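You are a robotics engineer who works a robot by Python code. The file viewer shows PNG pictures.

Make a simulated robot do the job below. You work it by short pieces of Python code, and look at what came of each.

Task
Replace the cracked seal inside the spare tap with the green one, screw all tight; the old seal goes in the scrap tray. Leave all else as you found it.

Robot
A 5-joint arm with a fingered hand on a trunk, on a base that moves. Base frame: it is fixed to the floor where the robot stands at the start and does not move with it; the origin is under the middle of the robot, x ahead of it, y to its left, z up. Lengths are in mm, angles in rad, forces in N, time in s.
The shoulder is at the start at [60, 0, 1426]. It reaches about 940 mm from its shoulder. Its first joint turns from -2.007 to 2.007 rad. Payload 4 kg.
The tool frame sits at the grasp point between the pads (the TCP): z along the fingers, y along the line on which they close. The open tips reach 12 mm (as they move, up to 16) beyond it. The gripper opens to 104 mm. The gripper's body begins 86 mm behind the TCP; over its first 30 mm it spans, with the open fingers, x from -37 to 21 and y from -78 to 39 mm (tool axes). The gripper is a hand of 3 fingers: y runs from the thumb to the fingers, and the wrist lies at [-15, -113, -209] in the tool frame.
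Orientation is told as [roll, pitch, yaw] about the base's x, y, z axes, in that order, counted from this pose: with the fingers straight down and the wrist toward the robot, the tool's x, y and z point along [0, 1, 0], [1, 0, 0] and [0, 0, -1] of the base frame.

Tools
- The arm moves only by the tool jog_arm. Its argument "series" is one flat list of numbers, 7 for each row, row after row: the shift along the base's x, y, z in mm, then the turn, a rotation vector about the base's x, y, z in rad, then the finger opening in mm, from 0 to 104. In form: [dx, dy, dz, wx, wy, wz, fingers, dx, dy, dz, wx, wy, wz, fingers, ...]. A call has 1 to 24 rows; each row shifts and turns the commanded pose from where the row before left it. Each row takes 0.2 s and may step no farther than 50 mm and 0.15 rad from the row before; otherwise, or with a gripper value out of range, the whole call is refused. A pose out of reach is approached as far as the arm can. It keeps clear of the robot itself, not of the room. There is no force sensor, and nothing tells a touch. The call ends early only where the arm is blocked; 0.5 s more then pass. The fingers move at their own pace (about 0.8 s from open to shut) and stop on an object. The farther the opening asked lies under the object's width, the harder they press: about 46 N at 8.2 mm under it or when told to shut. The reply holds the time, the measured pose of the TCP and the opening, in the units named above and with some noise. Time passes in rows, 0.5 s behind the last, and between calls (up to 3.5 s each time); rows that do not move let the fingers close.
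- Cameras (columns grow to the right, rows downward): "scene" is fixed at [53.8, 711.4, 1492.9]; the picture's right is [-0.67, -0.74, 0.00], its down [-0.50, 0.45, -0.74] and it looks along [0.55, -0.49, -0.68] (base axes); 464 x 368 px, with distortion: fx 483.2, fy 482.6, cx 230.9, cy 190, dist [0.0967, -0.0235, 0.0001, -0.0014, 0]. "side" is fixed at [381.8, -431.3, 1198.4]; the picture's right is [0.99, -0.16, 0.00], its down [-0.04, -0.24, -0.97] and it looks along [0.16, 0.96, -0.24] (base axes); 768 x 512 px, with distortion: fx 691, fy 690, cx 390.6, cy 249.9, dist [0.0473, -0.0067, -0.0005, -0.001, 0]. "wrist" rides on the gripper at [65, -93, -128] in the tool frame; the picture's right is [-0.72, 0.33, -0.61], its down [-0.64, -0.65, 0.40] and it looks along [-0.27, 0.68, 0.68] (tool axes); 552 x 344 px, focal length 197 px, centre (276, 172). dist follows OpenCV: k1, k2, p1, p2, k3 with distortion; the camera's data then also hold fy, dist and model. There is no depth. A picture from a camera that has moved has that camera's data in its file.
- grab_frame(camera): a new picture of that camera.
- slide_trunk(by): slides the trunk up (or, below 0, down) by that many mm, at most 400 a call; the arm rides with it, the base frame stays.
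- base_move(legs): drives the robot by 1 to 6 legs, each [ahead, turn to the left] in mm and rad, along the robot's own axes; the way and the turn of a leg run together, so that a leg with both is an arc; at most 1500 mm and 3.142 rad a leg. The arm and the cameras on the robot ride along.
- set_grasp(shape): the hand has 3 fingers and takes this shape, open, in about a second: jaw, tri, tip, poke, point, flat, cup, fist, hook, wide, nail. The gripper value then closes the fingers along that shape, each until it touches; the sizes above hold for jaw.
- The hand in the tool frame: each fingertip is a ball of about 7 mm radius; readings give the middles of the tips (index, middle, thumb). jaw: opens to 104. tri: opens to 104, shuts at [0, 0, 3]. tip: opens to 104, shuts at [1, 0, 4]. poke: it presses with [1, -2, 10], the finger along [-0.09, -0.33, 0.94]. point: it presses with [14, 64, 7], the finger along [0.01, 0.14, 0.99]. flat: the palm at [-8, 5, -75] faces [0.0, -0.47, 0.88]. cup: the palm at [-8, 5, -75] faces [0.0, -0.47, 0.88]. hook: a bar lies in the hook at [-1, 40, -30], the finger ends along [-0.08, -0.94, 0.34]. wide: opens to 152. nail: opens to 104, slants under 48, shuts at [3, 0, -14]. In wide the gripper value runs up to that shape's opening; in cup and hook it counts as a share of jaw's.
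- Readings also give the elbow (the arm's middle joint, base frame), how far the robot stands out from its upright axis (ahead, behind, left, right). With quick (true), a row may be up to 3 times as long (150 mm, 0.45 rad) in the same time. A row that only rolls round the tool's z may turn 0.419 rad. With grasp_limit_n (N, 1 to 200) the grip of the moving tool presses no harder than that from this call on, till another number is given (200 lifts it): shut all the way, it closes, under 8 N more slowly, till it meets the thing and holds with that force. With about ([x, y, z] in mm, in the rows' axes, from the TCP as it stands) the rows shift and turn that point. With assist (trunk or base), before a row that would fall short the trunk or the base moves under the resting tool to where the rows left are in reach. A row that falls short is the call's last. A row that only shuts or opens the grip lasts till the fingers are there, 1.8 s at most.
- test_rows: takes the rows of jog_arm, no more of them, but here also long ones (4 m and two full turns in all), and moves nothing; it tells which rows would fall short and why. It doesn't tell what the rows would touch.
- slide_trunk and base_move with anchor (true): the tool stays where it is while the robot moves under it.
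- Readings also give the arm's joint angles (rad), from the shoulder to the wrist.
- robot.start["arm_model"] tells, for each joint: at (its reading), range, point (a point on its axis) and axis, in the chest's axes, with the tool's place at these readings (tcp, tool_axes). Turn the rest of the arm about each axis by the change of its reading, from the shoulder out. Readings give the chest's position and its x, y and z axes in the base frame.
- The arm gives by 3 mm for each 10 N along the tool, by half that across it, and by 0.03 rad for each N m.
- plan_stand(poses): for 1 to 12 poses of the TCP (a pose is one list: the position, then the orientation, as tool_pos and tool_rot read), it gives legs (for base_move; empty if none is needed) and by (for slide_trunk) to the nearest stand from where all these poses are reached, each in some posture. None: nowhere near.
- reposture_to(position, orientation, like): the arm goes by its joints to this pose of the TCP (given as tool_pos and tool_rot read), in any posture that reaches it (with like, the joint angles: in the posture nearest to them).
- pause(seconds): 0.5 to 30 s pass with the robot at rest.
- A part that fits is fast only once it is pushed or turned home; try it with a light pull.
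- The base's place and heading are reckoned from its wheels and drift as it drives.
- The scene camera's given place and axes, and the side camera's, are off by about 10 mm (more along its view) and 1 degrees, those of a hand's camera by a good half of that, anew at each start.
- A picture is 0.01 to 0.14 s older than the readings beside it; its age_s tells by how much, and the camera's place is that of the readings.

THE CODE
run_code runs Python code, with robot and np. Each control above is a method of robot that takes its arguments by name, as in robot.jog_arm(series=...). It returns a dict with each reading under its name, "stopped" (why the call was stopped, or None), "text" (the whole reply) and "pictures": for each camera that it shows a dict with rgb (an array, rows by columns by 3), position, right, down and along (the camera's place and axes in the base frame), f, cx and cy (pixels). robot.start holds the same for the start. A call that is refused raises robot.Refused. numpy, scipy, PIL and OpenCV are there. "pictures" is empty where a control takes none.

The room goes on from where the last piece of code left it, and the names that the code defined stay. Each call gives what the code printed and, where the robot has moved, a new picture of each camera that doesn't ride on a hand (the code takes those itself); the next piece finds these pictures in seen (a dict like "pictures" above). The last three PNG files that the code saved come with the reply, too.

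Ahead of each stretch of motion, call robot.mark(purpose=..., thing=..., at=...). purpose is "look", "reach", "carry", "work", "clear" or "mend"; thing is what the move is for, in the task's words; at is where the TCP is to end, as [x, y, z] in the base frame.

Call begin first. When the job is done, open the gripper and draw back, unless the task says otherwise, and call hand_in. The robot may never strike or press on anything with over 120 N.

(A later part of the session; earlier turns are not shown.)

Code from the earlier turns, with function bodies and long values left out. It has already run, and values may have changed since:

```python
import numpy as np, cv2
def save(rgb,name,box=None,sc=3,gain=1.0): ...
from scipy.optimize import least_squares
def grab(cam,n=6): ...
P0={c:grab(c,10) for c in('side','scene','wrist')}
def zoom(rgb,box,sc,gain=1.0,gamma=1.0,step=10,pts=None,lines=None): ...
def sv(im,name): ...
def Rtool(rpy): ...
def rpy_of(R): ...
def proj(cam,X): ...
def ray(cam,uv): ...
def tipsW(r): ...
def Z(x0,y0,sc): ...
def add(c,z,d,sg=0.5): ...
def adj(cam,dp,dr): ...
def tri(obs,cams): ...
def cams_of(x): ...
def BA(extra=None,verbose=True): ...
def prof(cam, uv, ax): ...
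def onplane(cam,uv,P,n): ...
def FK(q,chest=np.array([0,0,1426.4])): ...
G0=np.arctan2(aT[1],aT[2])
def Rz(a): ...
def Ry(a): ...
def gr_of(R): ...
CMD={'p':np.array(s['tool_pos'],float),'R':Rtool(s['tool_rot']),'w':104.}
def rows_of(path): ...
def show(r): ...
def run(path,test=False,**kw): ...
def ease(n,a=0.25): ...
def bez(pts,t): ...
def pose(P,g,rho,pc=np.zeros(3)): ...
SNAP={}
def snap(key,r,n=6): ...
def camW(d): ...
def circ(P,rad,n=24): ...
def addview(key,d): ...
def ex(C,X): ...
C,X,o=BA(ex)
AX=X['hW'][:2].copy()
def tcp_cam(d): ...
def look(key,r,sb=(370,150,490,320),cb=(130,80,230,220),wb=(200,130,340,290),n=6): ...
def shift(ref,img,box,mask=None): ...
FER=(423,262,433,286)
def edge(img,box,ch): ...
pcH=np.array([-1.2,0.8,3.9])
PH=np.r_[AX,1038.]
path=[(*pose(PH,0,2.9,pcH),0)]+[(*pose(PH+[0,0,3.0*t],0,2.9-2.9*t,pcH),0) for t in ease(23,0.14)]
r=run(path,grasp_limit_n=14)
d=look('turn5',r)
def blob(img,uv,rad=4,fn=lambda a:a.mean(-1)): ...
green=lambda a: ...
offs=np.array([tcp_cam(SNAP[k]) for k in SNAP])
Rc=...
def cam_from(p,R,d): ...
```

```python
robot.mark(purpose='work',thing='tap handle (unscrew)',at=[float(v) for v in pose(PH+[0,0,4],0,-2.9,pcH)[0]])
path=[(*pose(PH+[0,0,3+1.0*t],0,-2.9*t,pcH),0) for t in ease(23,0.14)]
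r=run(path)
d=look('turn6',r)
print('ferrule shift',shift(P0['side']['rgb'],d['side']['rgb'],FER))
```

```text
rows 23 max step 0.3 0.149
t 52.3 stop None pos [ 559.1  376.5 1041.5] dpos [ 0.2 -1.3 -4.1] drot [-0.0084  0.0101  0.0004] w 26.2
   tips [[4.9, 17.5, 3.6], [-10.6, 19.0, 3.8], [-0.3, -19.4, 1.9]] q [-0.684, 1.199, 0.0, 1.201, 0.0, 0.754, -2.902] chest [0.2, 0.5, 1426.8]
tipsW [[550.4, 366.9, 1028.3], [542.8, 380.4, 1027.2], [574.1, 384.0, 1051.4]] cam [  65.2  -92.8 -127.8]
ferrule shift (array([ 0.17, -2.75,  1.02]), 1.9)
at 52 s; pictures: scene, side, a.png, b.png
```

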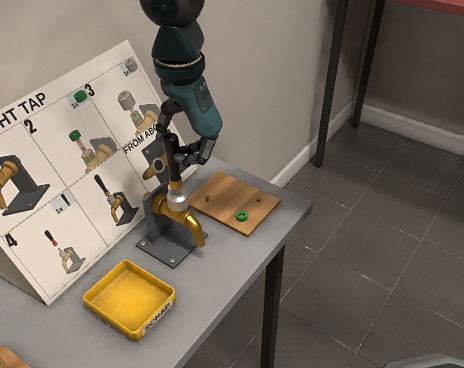

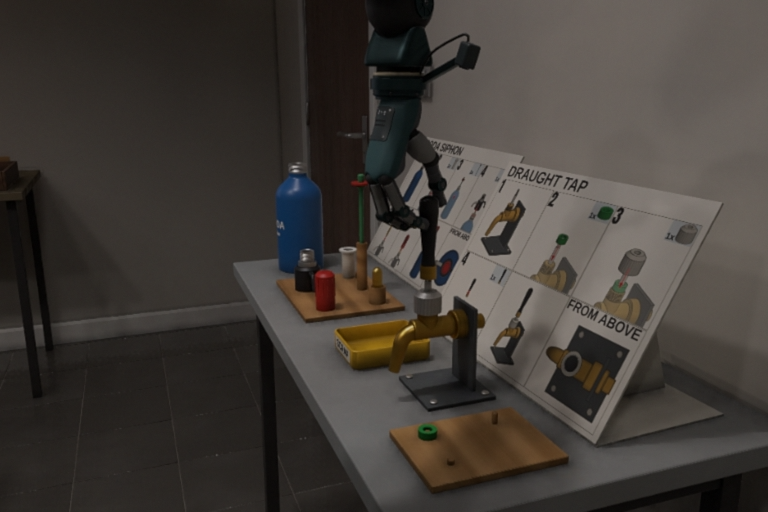

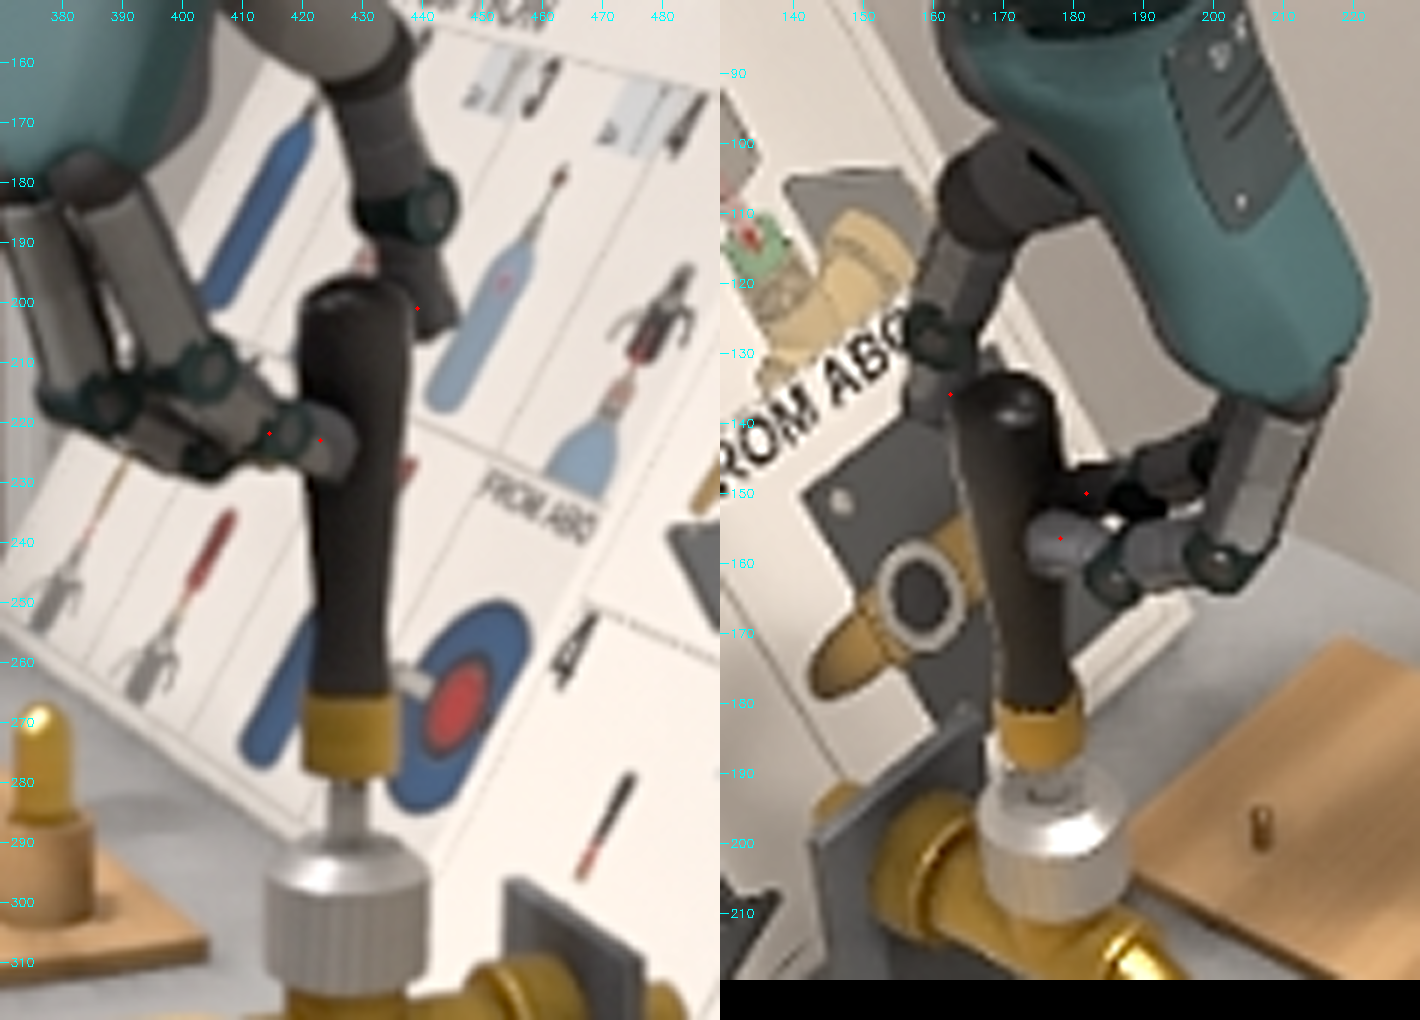

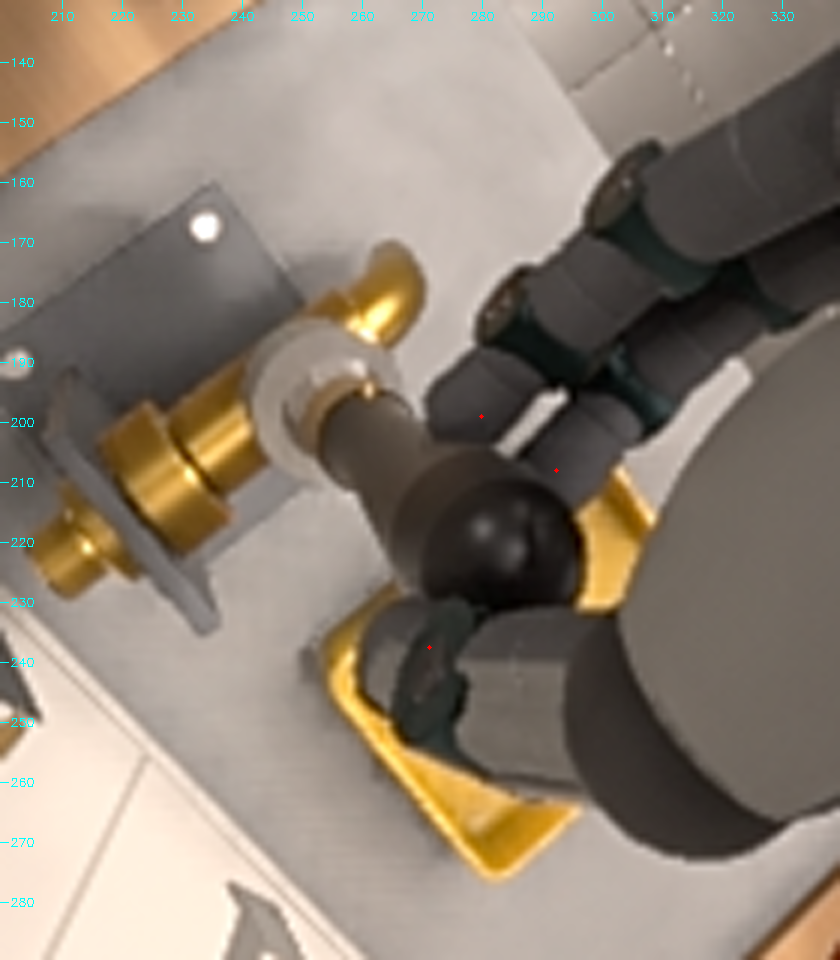

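```python
def ferr(n=4):
    im=grab('side',n)['rgb']
    from scipy.ndimage import map_coordinates,gaussian_filter
    x0,y0,x1,y1=FER;A=gaussian_filter(P0['side']['rgb'],(.6,.6,0))[y0:y1,x0:x1];B=gaussian_filter(im,(.6,.6,0));yy,xx=np.mgrid[y0:y1,x0:x1]
    def f(v): return (np.stack([map_coordinates(B[...,c],[yy+v[1],xx+v[0]],order=1) for c in range(3)],-1)*v[2]-A).ravel()
    b=min((least_squares(f,[0.1,dy,1.]) for dy in(-.3,-2.3,-4.3,-6.3,-8.3,-11.3,-14.3)),key=lambda q:q.cost)
    return np.round(b.x[:2],2)
TURNS=2.76
def rewind(z0,z1,a,b,w=56,pc=None):
    pc=pcH if pc is None else pc
    robot.mark(purpose='reach',thing='tap handle (new hold, wrist at its end)',at=[float(v) for v in pose(np.r_[AX,z1],0,b,pc)[0]])
    path=[(*pose(np.r_[AX,z0],0,a,pc),w)]
    for t in ease(23,0.2): path.append((*pose(np.r_[AX,z0+(z1-z0)*t],0,a+(b-a)*t,pc),w if t<0.95 else w-8))
    r=run(path,quick=True);assert r['stopped'] is None;return r
def half(z0,z1,a,b,close,what,F=14,pc=None):
    pc=pcH if pc is None else pc
    robot.mark(purpose='work',thing=what,at=[float(v) for v in pose(np.r_[AX,z1],0,b,pc)[0]])
    path=([(*pose(np.r_[AX,z0],0,a,pc),0)] if close else [])+[(*pose(np.r_[AX,z0+(z1-z0)*t],0,a+(b-a)*t,pc),0) for t in ease(23,0.14)]
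    r=run(path,grasp_limit_n=F);assert r['stopped'] is None;return r
def unscrew_stroke(z):
    global TURNS,r
    rewind(z+1,z,-2.9,2.9)
    for a,b,z0,z1,c in((2.9,0,z,z+2.5,True),(0,-2.9,z+2.5,z+3.3,False)):
        r=half(z0,z1,a,b,c,'tap handle (unscrew)');TURNS+=2.9/2/np.pi
        f=ferr();print('turns',round(TURNS,2),'ferrule',f)
        if abs(-f[1]-TURNS)>0.4 or abs(f[0])>0.5: print('OFF THE THREAD LINE');return False
    return True
ok=unscrew_stroke(1040.)
d=look('turn8',r)
```

```text
rows 24 max step 1.0 0.313
t 58.4 stop None pos [ 561.2  378.4 1040.5] dpos [ 1.4  0.8 -3.1] drot [-0.0011 -0.0002  0.0012] w 47.5
   tips [[5.5, 30.1, 3.4], [-11.3, 31.0, 4.0], [0.0, -31.1, 2.7]] q [-0.656, 1.183, 0.0, 1.244, 0.0, 0.712, 2.899] chest [0.2, 0.8, 1426.8]
rows 24 max step 0.3 0.147
t 64.4 stop None pos [ 560.6  380.5 1042. ] dpos [ 0.  -1.1 -4.1] drot [ 0.001  -0.0027  0.0019] w 25.6
   tips [[5.8, 18.4, 4.8], [-10.9, 20.0, 4.1], [0.6, -21.5, 3.7]] q [-0.627, 1.454, 0.0, 0.663, 0.0, 1.021, -0.002] chest [-0.6, -0.5, 1425.2]
turns 3.22 ferrule [ 0.22 -3.34]
rows 23 max step 0.3 0.149
t 69.6 stop None pos [ 558.6  377.8 1042.3] dpos [-0.3 -0.  -4.6] drot [-0.0078  0.007   0.0008] w 24.6
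   tips [[5.9, 19.6, 3.2], [-10.9, 20.0, 4.1], [-0.2, -19.9, 2.7]] q [-0.684, 1.201, 0.0, 1.197, 0.0, 0.754, -2.904] chest [-0.4, -0.4, 1425.6]
turns 3.68 ferrule [ 0.22 -3.7 ]
tipsW [[548.6, 366.5, 1028.1], [541.6, 381.7, 1027.1], [574.4, 385.6, 1051.9]] cam [  67.   -93.1 -126.9]
at 70 s; pictures: scene, side, a.png, b.png
```

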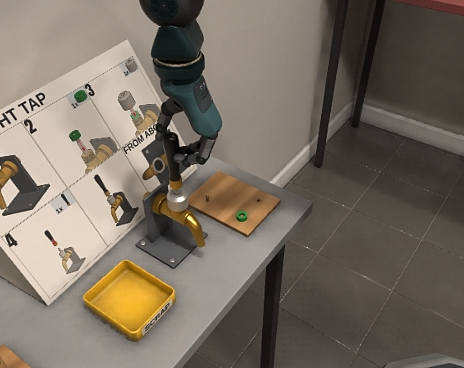

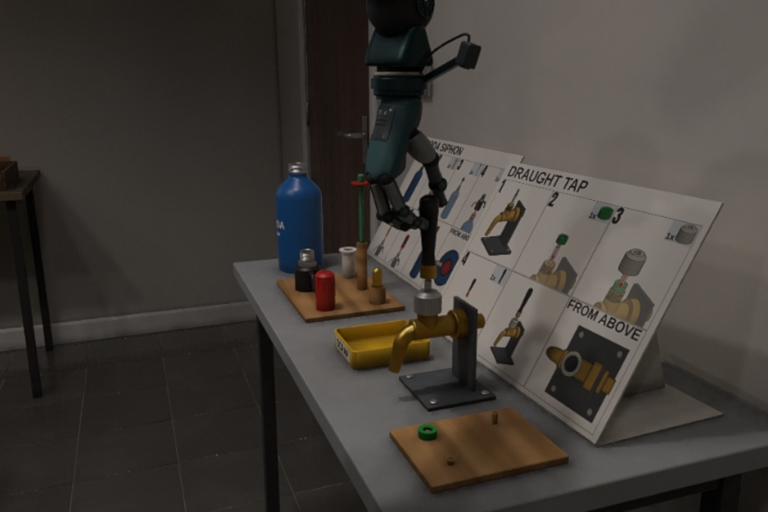

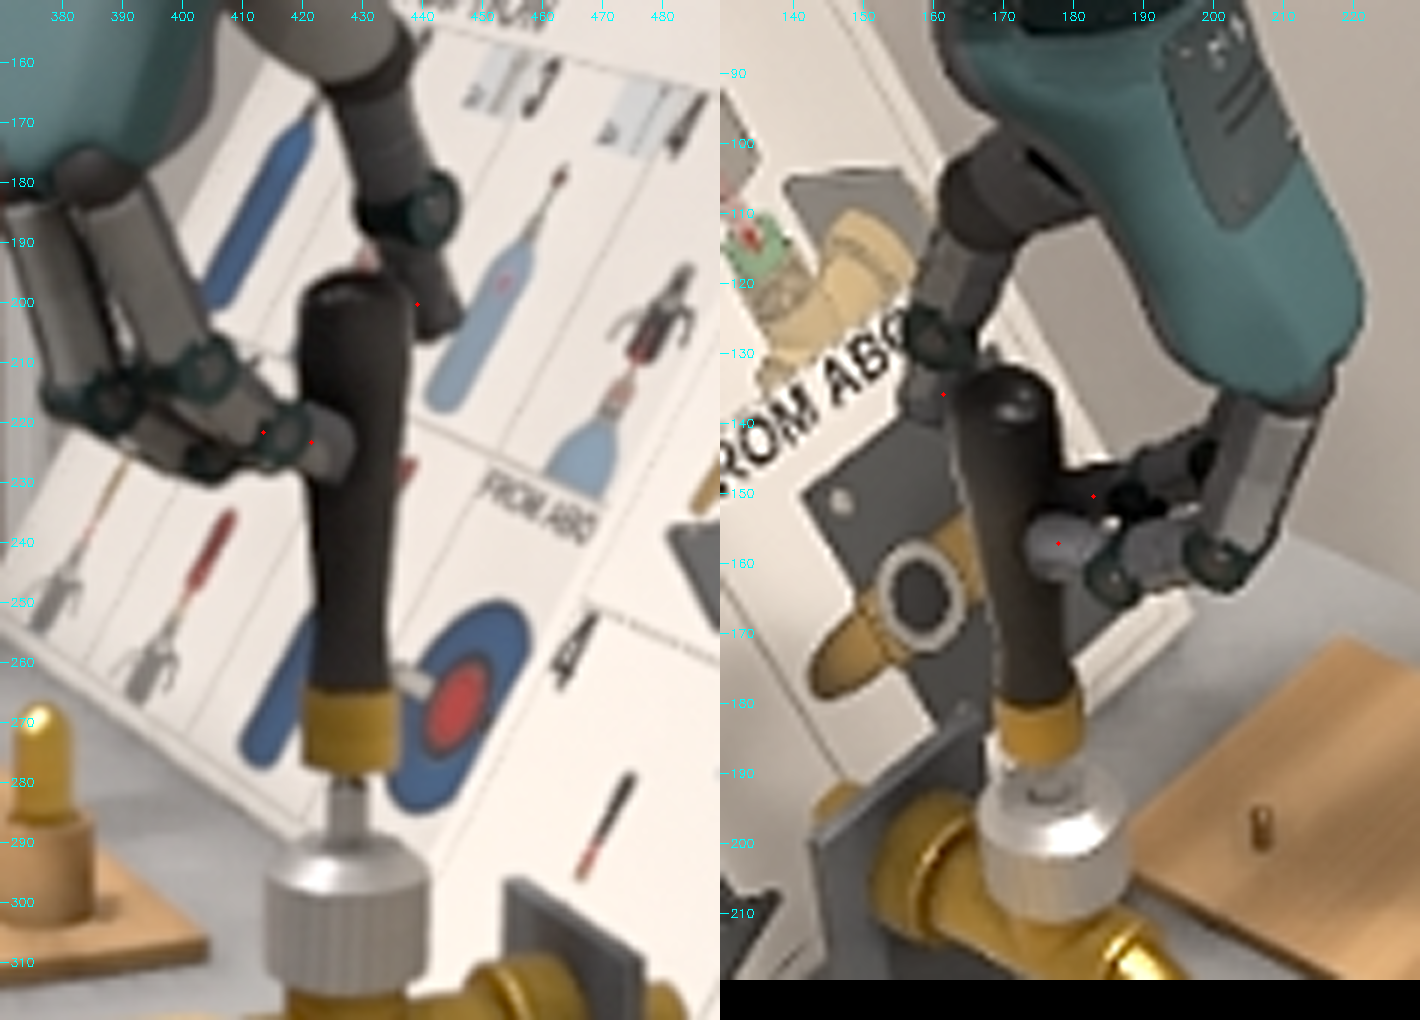

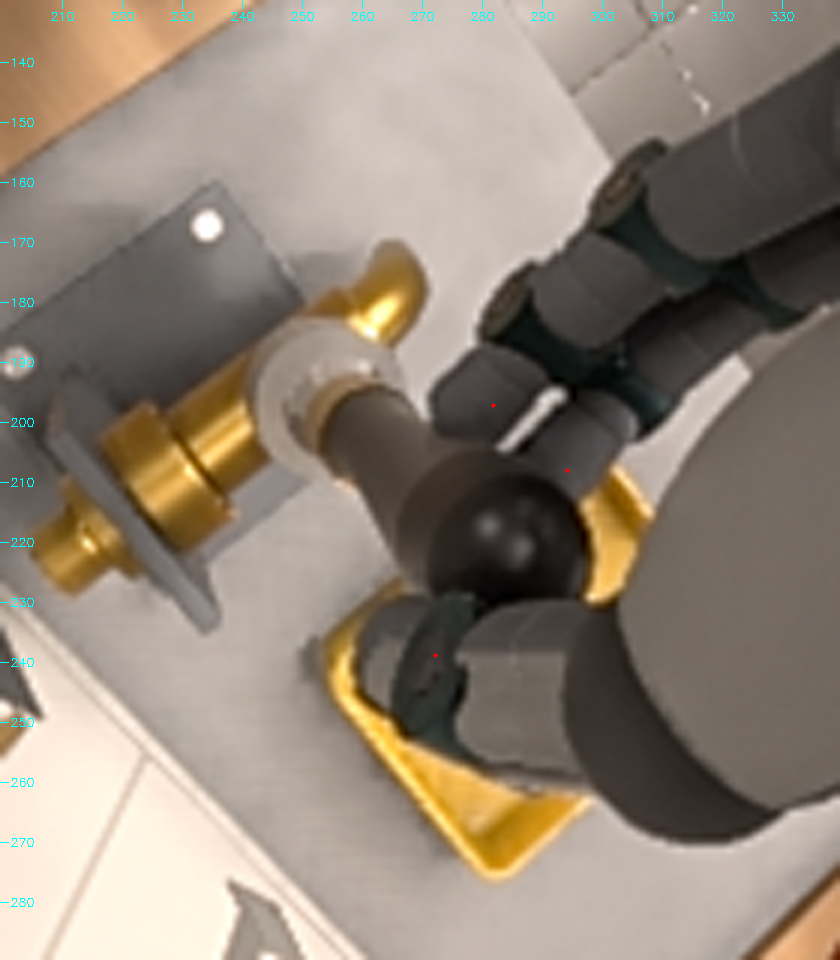

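```python
CMD['p']=CMD['p']+[0.5,0.2,-3.0]  # book-keeping: free-air offset seen in the last two wind-backs
ok=unscrew_stroke(1039.5)
d=look('turn10',r)
```

```text
rows 24 max step 0.7 0.313
t 75.6 stop None pos [ 560.   378.4 1041.3] dpos [ 0.2  0.8 -1.8] drot [-0.0006  0.0004 -0.0032] w 48.1
   tips [[5.8, 30.8, 4.3], [-10.7, 31.1, 3.6], [0.3, -31.7, 2.5]] q [-0.658, 1.18, 0.0, 1.25, 0.0, 0.71, 2.904] chest [-0.4, 0.4, 1426.2]
rows 24 max step 0.3 0.147
t 81.7 stop None pos [ 563.4  382.1 1043.3] dpos [ 2.8  0.5 -2.3] drot [ 0.0058 -0.0066  0.0017] w 25.9
   tips [[6.0, 17.9, 3.6], [-10.5, 19.5, 3.4], [-1.0, -20.0, 2.1]] q [-0.627, 1.447, 0.0, 0.667, 0.0, 1.019, -0.002] chest [0.1, 0.6, 1426.2]
turns 4.14 ferrule [ 0.27 -5.83]
OFF THE THREAD LINE
tipsW [[569.8, 394.2, 1029.8], [580.6, 381.7, 1029.0], [550.0, 371.1, 1053.5]] cam [  66.3  -91.8 -127.5]
at 82 s; pictures: scene, side, a.png, b.png
```

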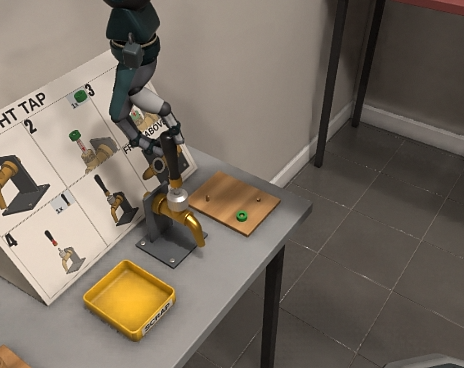

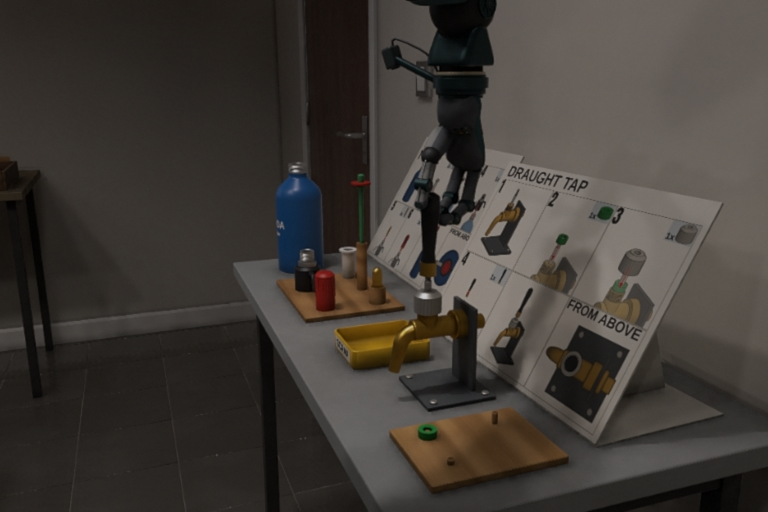

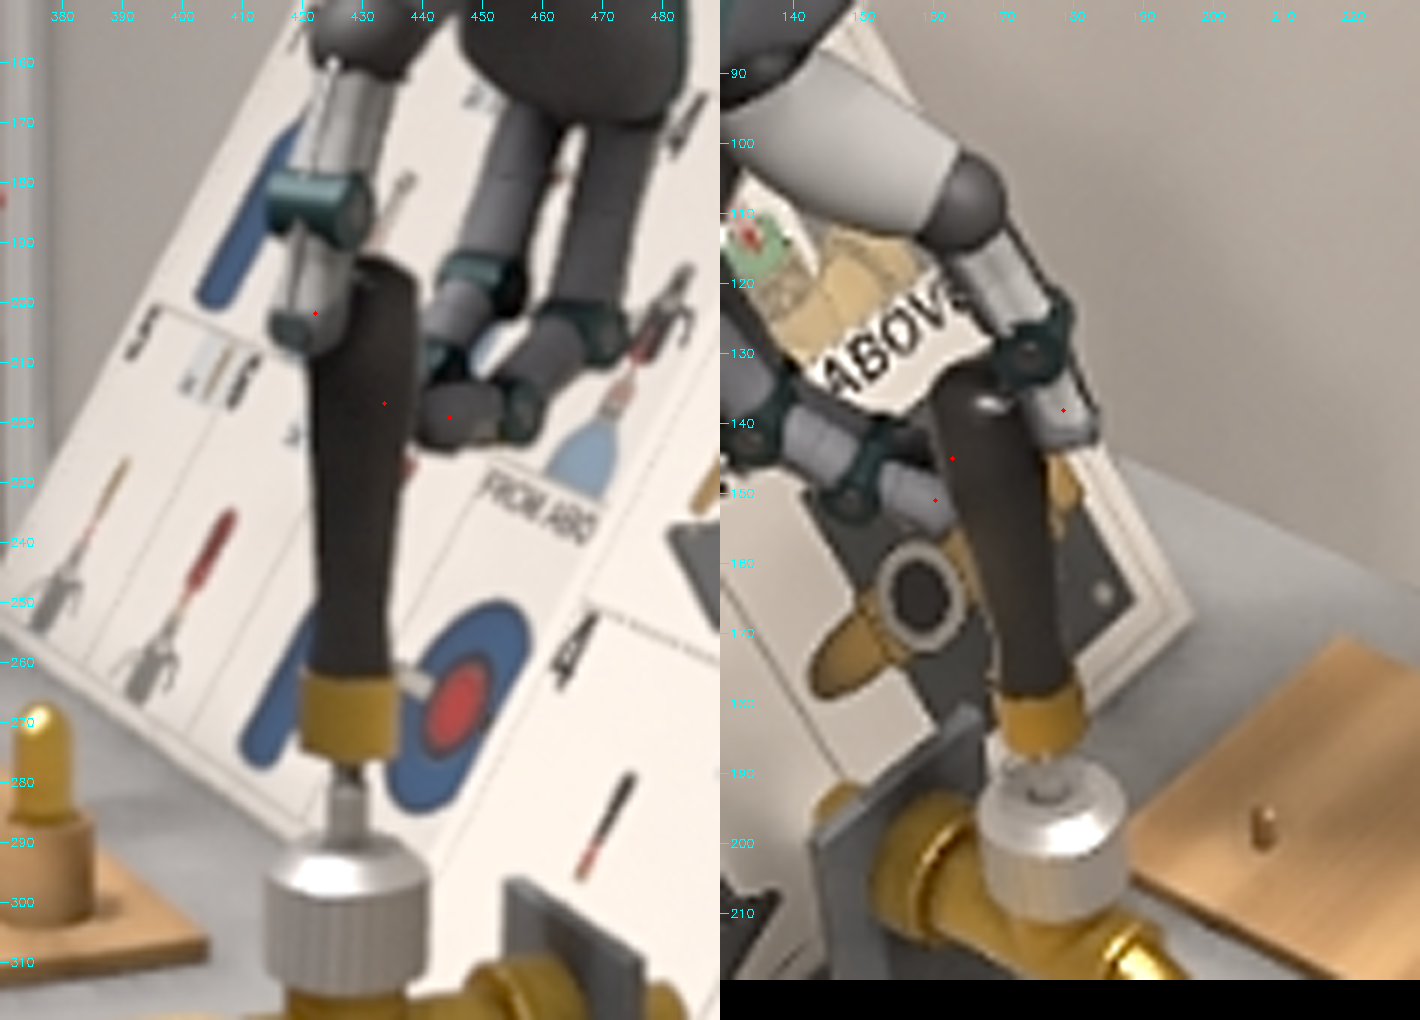

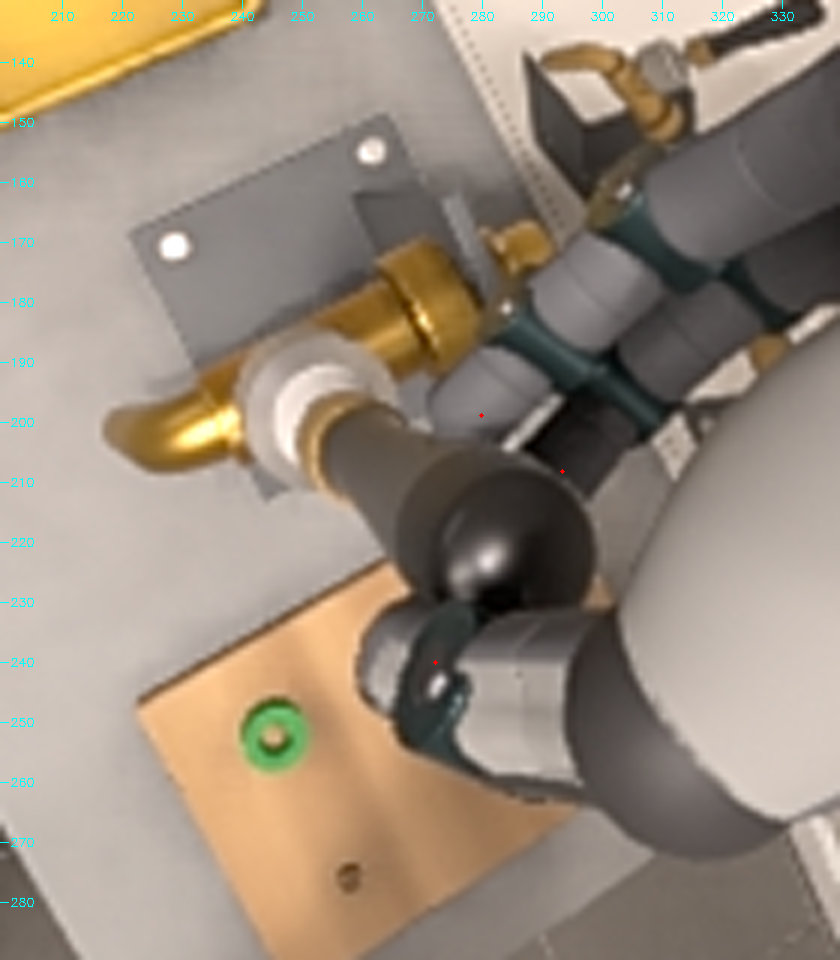

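```python
CMD['p']=CMD['p']+[0.2,0.5,-1.8]
Pn=CMD['p']+CMD['R']@pcH
pcL=np.array([-1.2,1.0,4.0]);PL=np.r_[AX,1037.]
robot.mark(purpose='reach',thing='tap handle (level hold for lifting)',at=[float(v) for v in pose(PL,G0,0,pcL)[0]])
Pd=Pn+[-1.0,-0.8,-2.7]
path=[(*pose((Pn+Pd)/2,0,0,pcH),0),(*pose(Pd,0,0,pcH),0),(*pose(Pd,0,0,pcH),50)]
for t in ease(7,0.3): path.append((*pose(Pd+(PL-Pd)*t,G0*t,0,pcH+(pcL-pcH)*t),50-4*t))
r=run(path)
d=look('lev0',r)
print(ferr())
```

```text
rows 10 max step 1.5 0.117
t 84.8 stop None pos [ 557.9  379.3 1040.1] dpos [-0.5 -0.7 -0.9] drot [-0.0018  0.0024 -0.0007] w 46.1
   tips [[6.2, 30.1, 4.0], [-11.4, 30.5, 4.4], [0.1, -32.9, 2.9]] q [-0.627, 1.093, 0.0, 1.576, 0.0, -0.171, 0.002] chest [-0.4, 0.3, 1426.2]
tipsW [[578.6, 402.0, 1036.0], [589.3, 388.0, 1035.6], [531.2, 360.1, 1037.3]] cam [  64.4  -91.9 -128.5]
[ 0.19 -4.07]
at 85 s; pictures: scene, side, a.png, b.png
```

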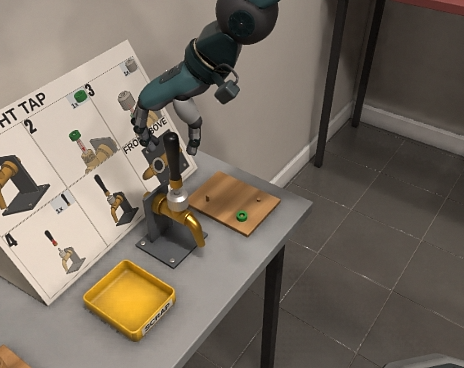

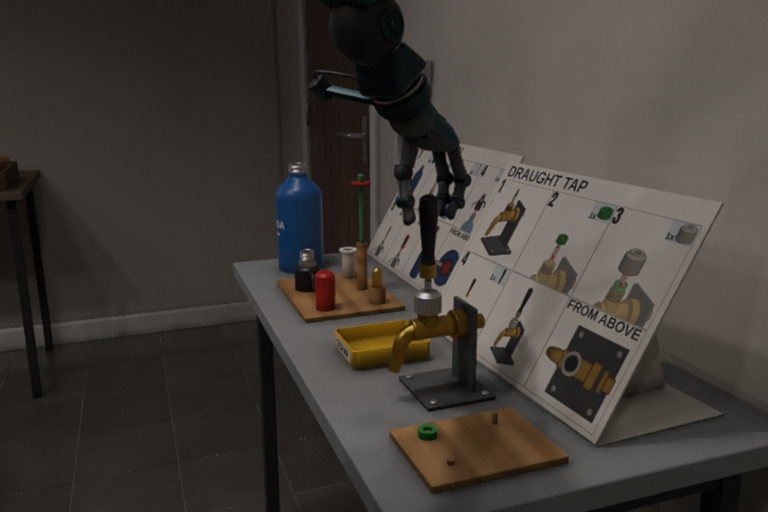

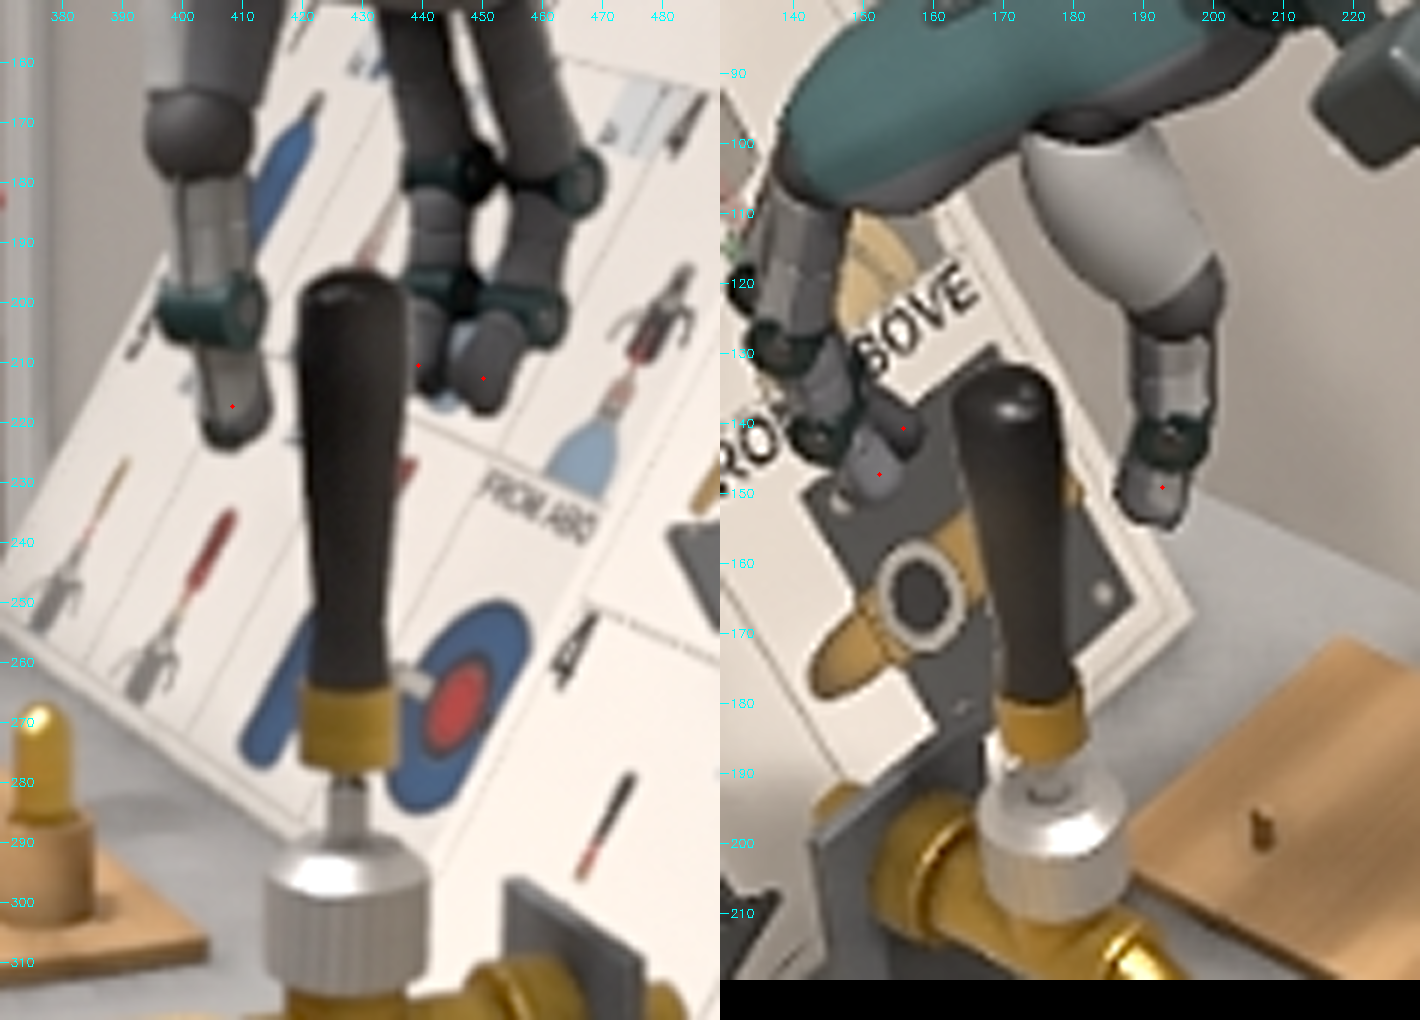

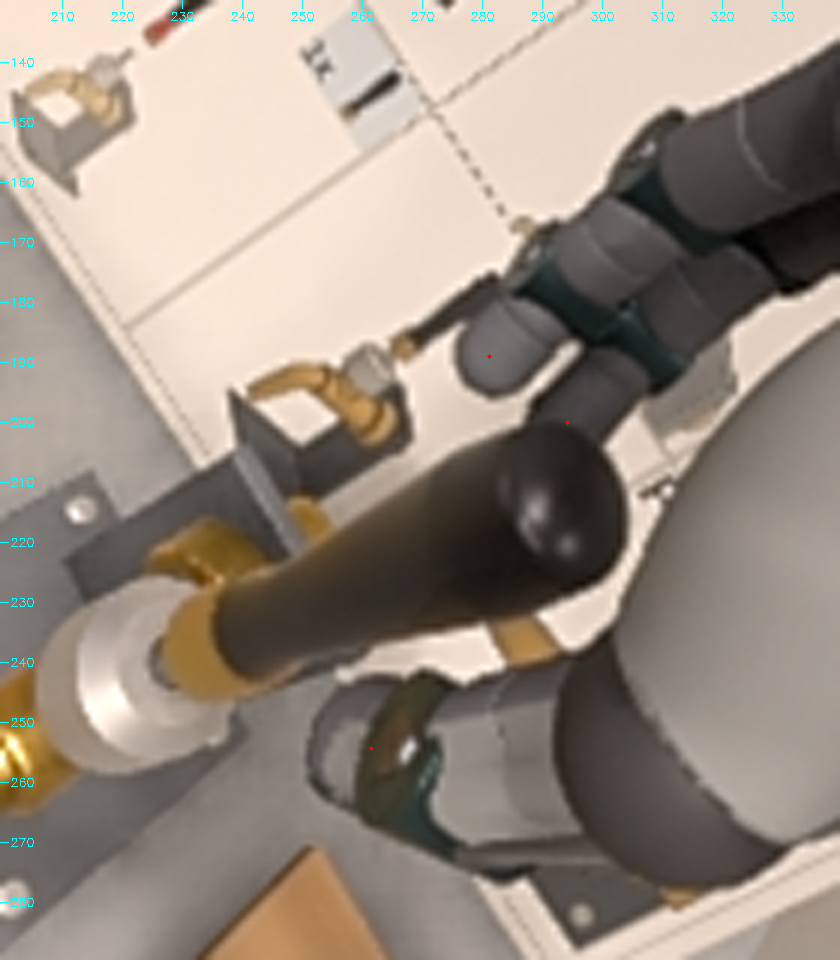

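```python
robot.mark(purpose='carry',thing='tap handle (to its peg on the board)',at=[float(v) for v in pose([618,270.7,888],G0,0,pcL)[0]])
path=[(*pose(PL,G0,0,pcL),0)]+[(*pose(PL+[0,0,z],G0,0,pcL),0) for z in(1.5,4)]
r=run(path,grasp_limit_n=16)
f=ferr();print(f)
d=look('lift0',r)
if f[1]<-5.5:
    r=run([(*pose(PL+[0,0,z],G0,0,pcL),0) for z in(7,12,18,23,26)])
    d=look('lift1',r,wb=(180,170,320,290))
```

```text
rows 3 max step 2.5 0.0
t 86.9 stop None pos [ 558.2  378.8 1044.6] dpos [-0.2 -1.2 -0.4] drot [-0.0004  0.0022 -0.0037] w 14.6
   tips [[6.0, 14.0, 4.1], [-11.5, 14.3, 5.2], [0.6, -17.5, 2.9]] q [-0.627, 1.084, 0.0, 1.581, 0.0, -0.166, 0.002] chest [-0.3, 0.3, 1426.2]
[ 0.24 -7.41]
tipsW [[566.0, 391.8, 1040.5], [576.5, 377.8, 1039.4], [543.6, 369.1, 1041.7]] cam [  64.2  -91.8 -127. ]
rows 5 max step 6.0 0.0
t 88.1 stop None pos [ 559.8  379.4 1066.3] dpos [ 1.4 -0.6 -0.7] drot [-0.0015  0.0038 -0.0037] w 13.1
   tips [[6.0, 14.0, 4.1], [-11.5, 14.3, 5.2], [0.6, -17.5, 2.9]] q [-0.627, 1.031, 0.0, 1.609, 0.0, -0.141, 0.002] chest [-0.4, 0.3, 1426.2]
tipsW [[567.6, 392.4, 1062.2], [578.1, 378.4, 1061.0], [545.2, 369.7, 1063.5]] cam [  64.4  -93.4 -127.4]
at 88 s; pictures: scene, side, a.png, b.png
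```

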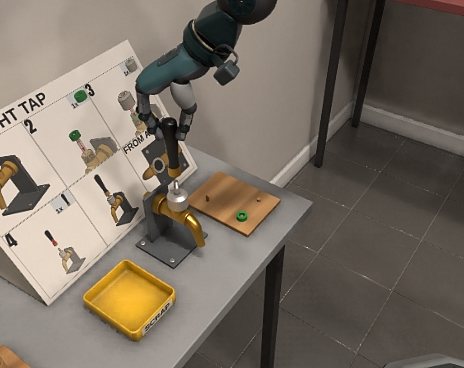

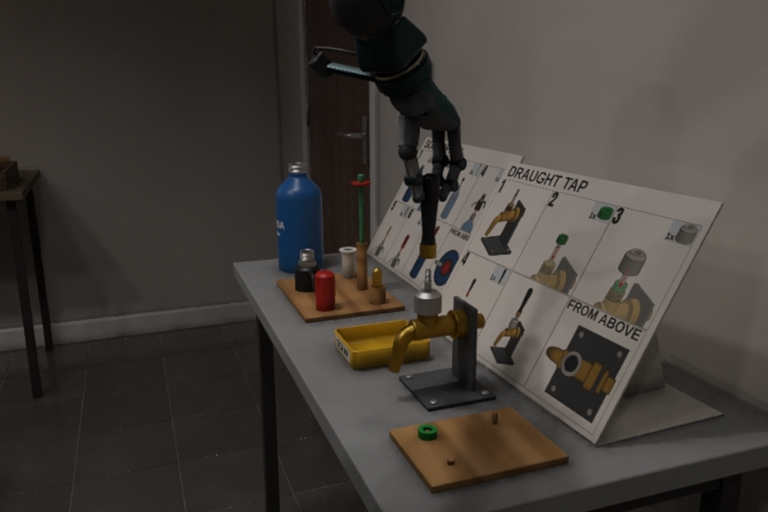

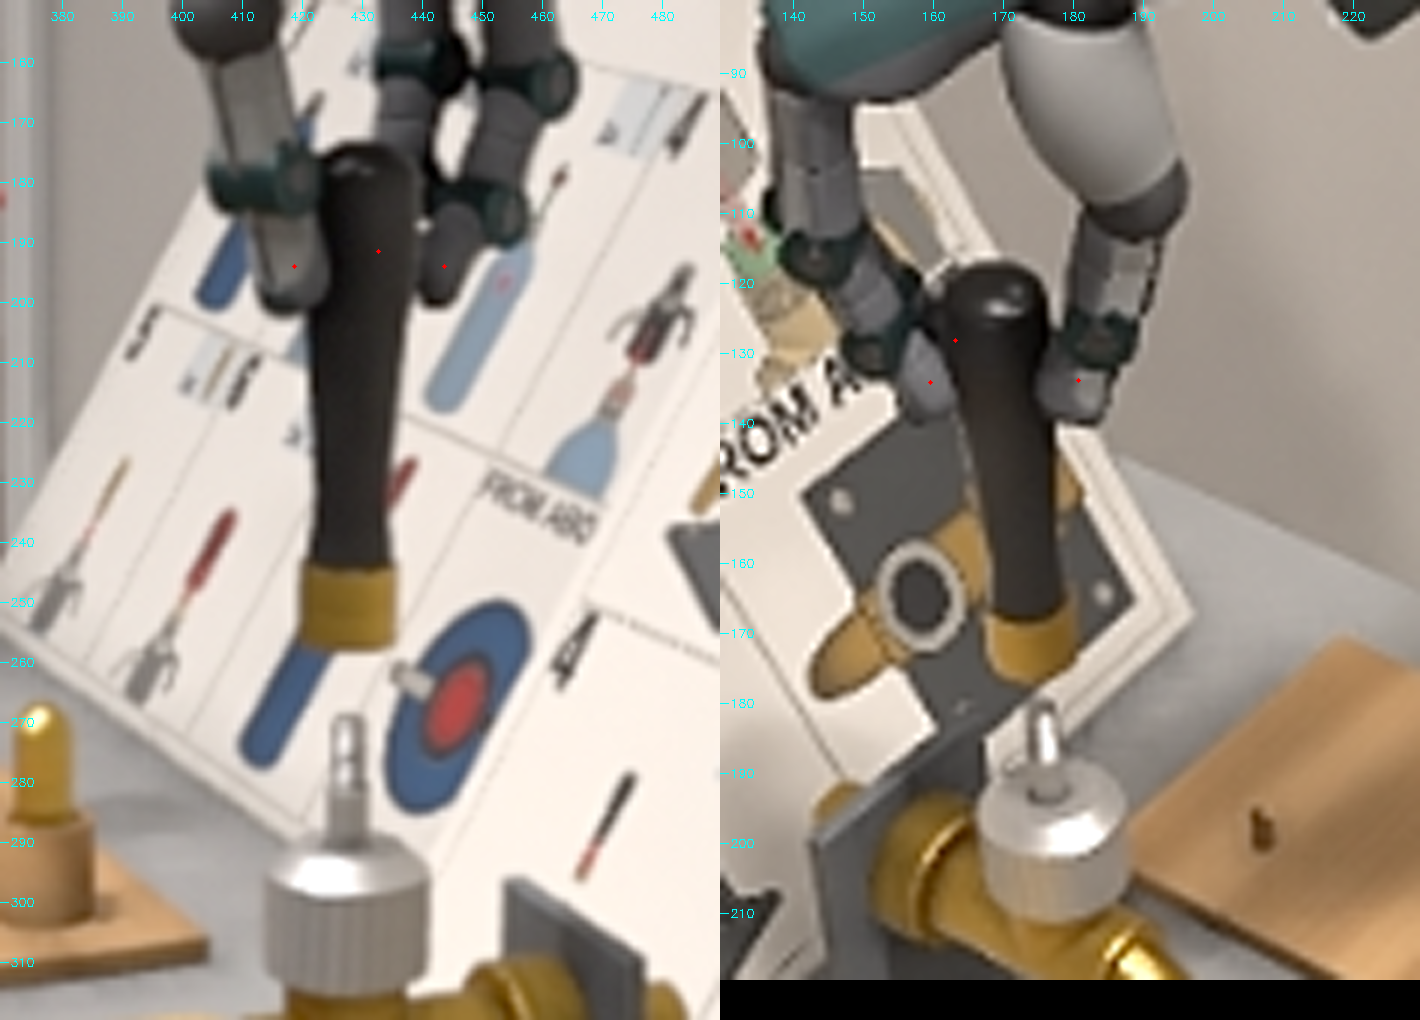

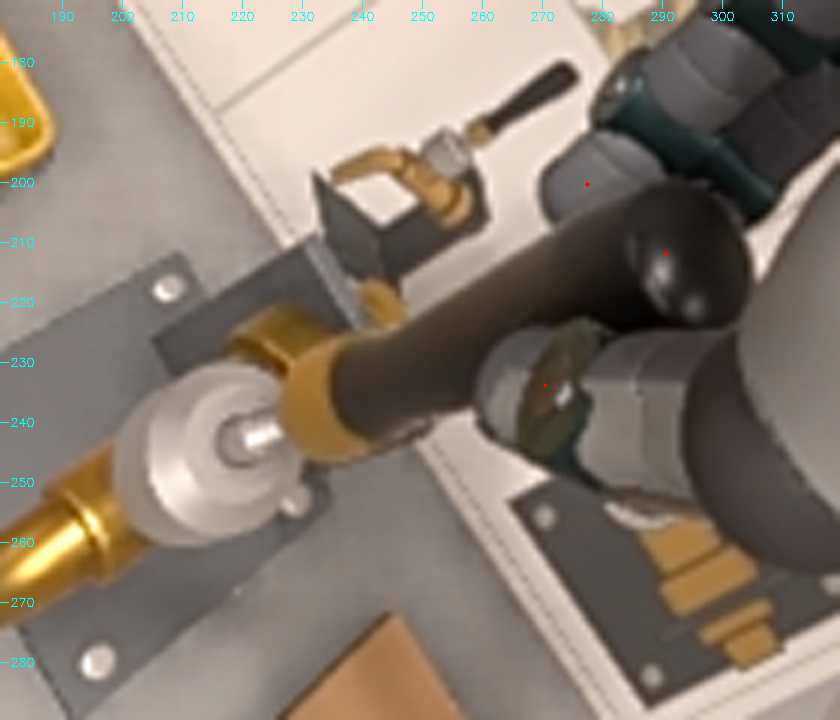

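```python
PEG=X['tpT'].copy()
Pa=PL+[0,0,26];Pb=np.r_[PEG[:2],PEG[2]+81+8]
path=[(*pose(bez([Pa,Pa+[20,-60,5],Pb+[0,0,110],Pb],t),G0,0,pcL),0) for t in ease(12,0.3)]
r=run(path)
d=look('peg0',r,sb=(440,290,560,440),cb=(160,100,260,220),wb=(180,170,320,290),n=10)
```

```text
rows 12 max step 27.2 0.03
t 90.9 stop None pos [617.5 269.3 915.1] dpos [ 1.  -2.   0.7] drot [-0.0044  0.0024  0.0025] w 13.7
   tips [[6.0, 14.0, 4.1], [-10.3, 14.5, 4.4], [0.6, -17.5, 2.9]] q [-0.428, 1.419, 0.0, 1.347, 0.0, -0.267, -0.005] chest [-0.2, 0.2, 1426.2]
tipsW [[627.7, 280.6, 910.9], [635.0, 266.0, 910.7], [601.3, 262.5, 912.3]] cam [  65.2  -92.4 -126.9]
at 91 s; pictures: scene, side, a.png, b.png
```

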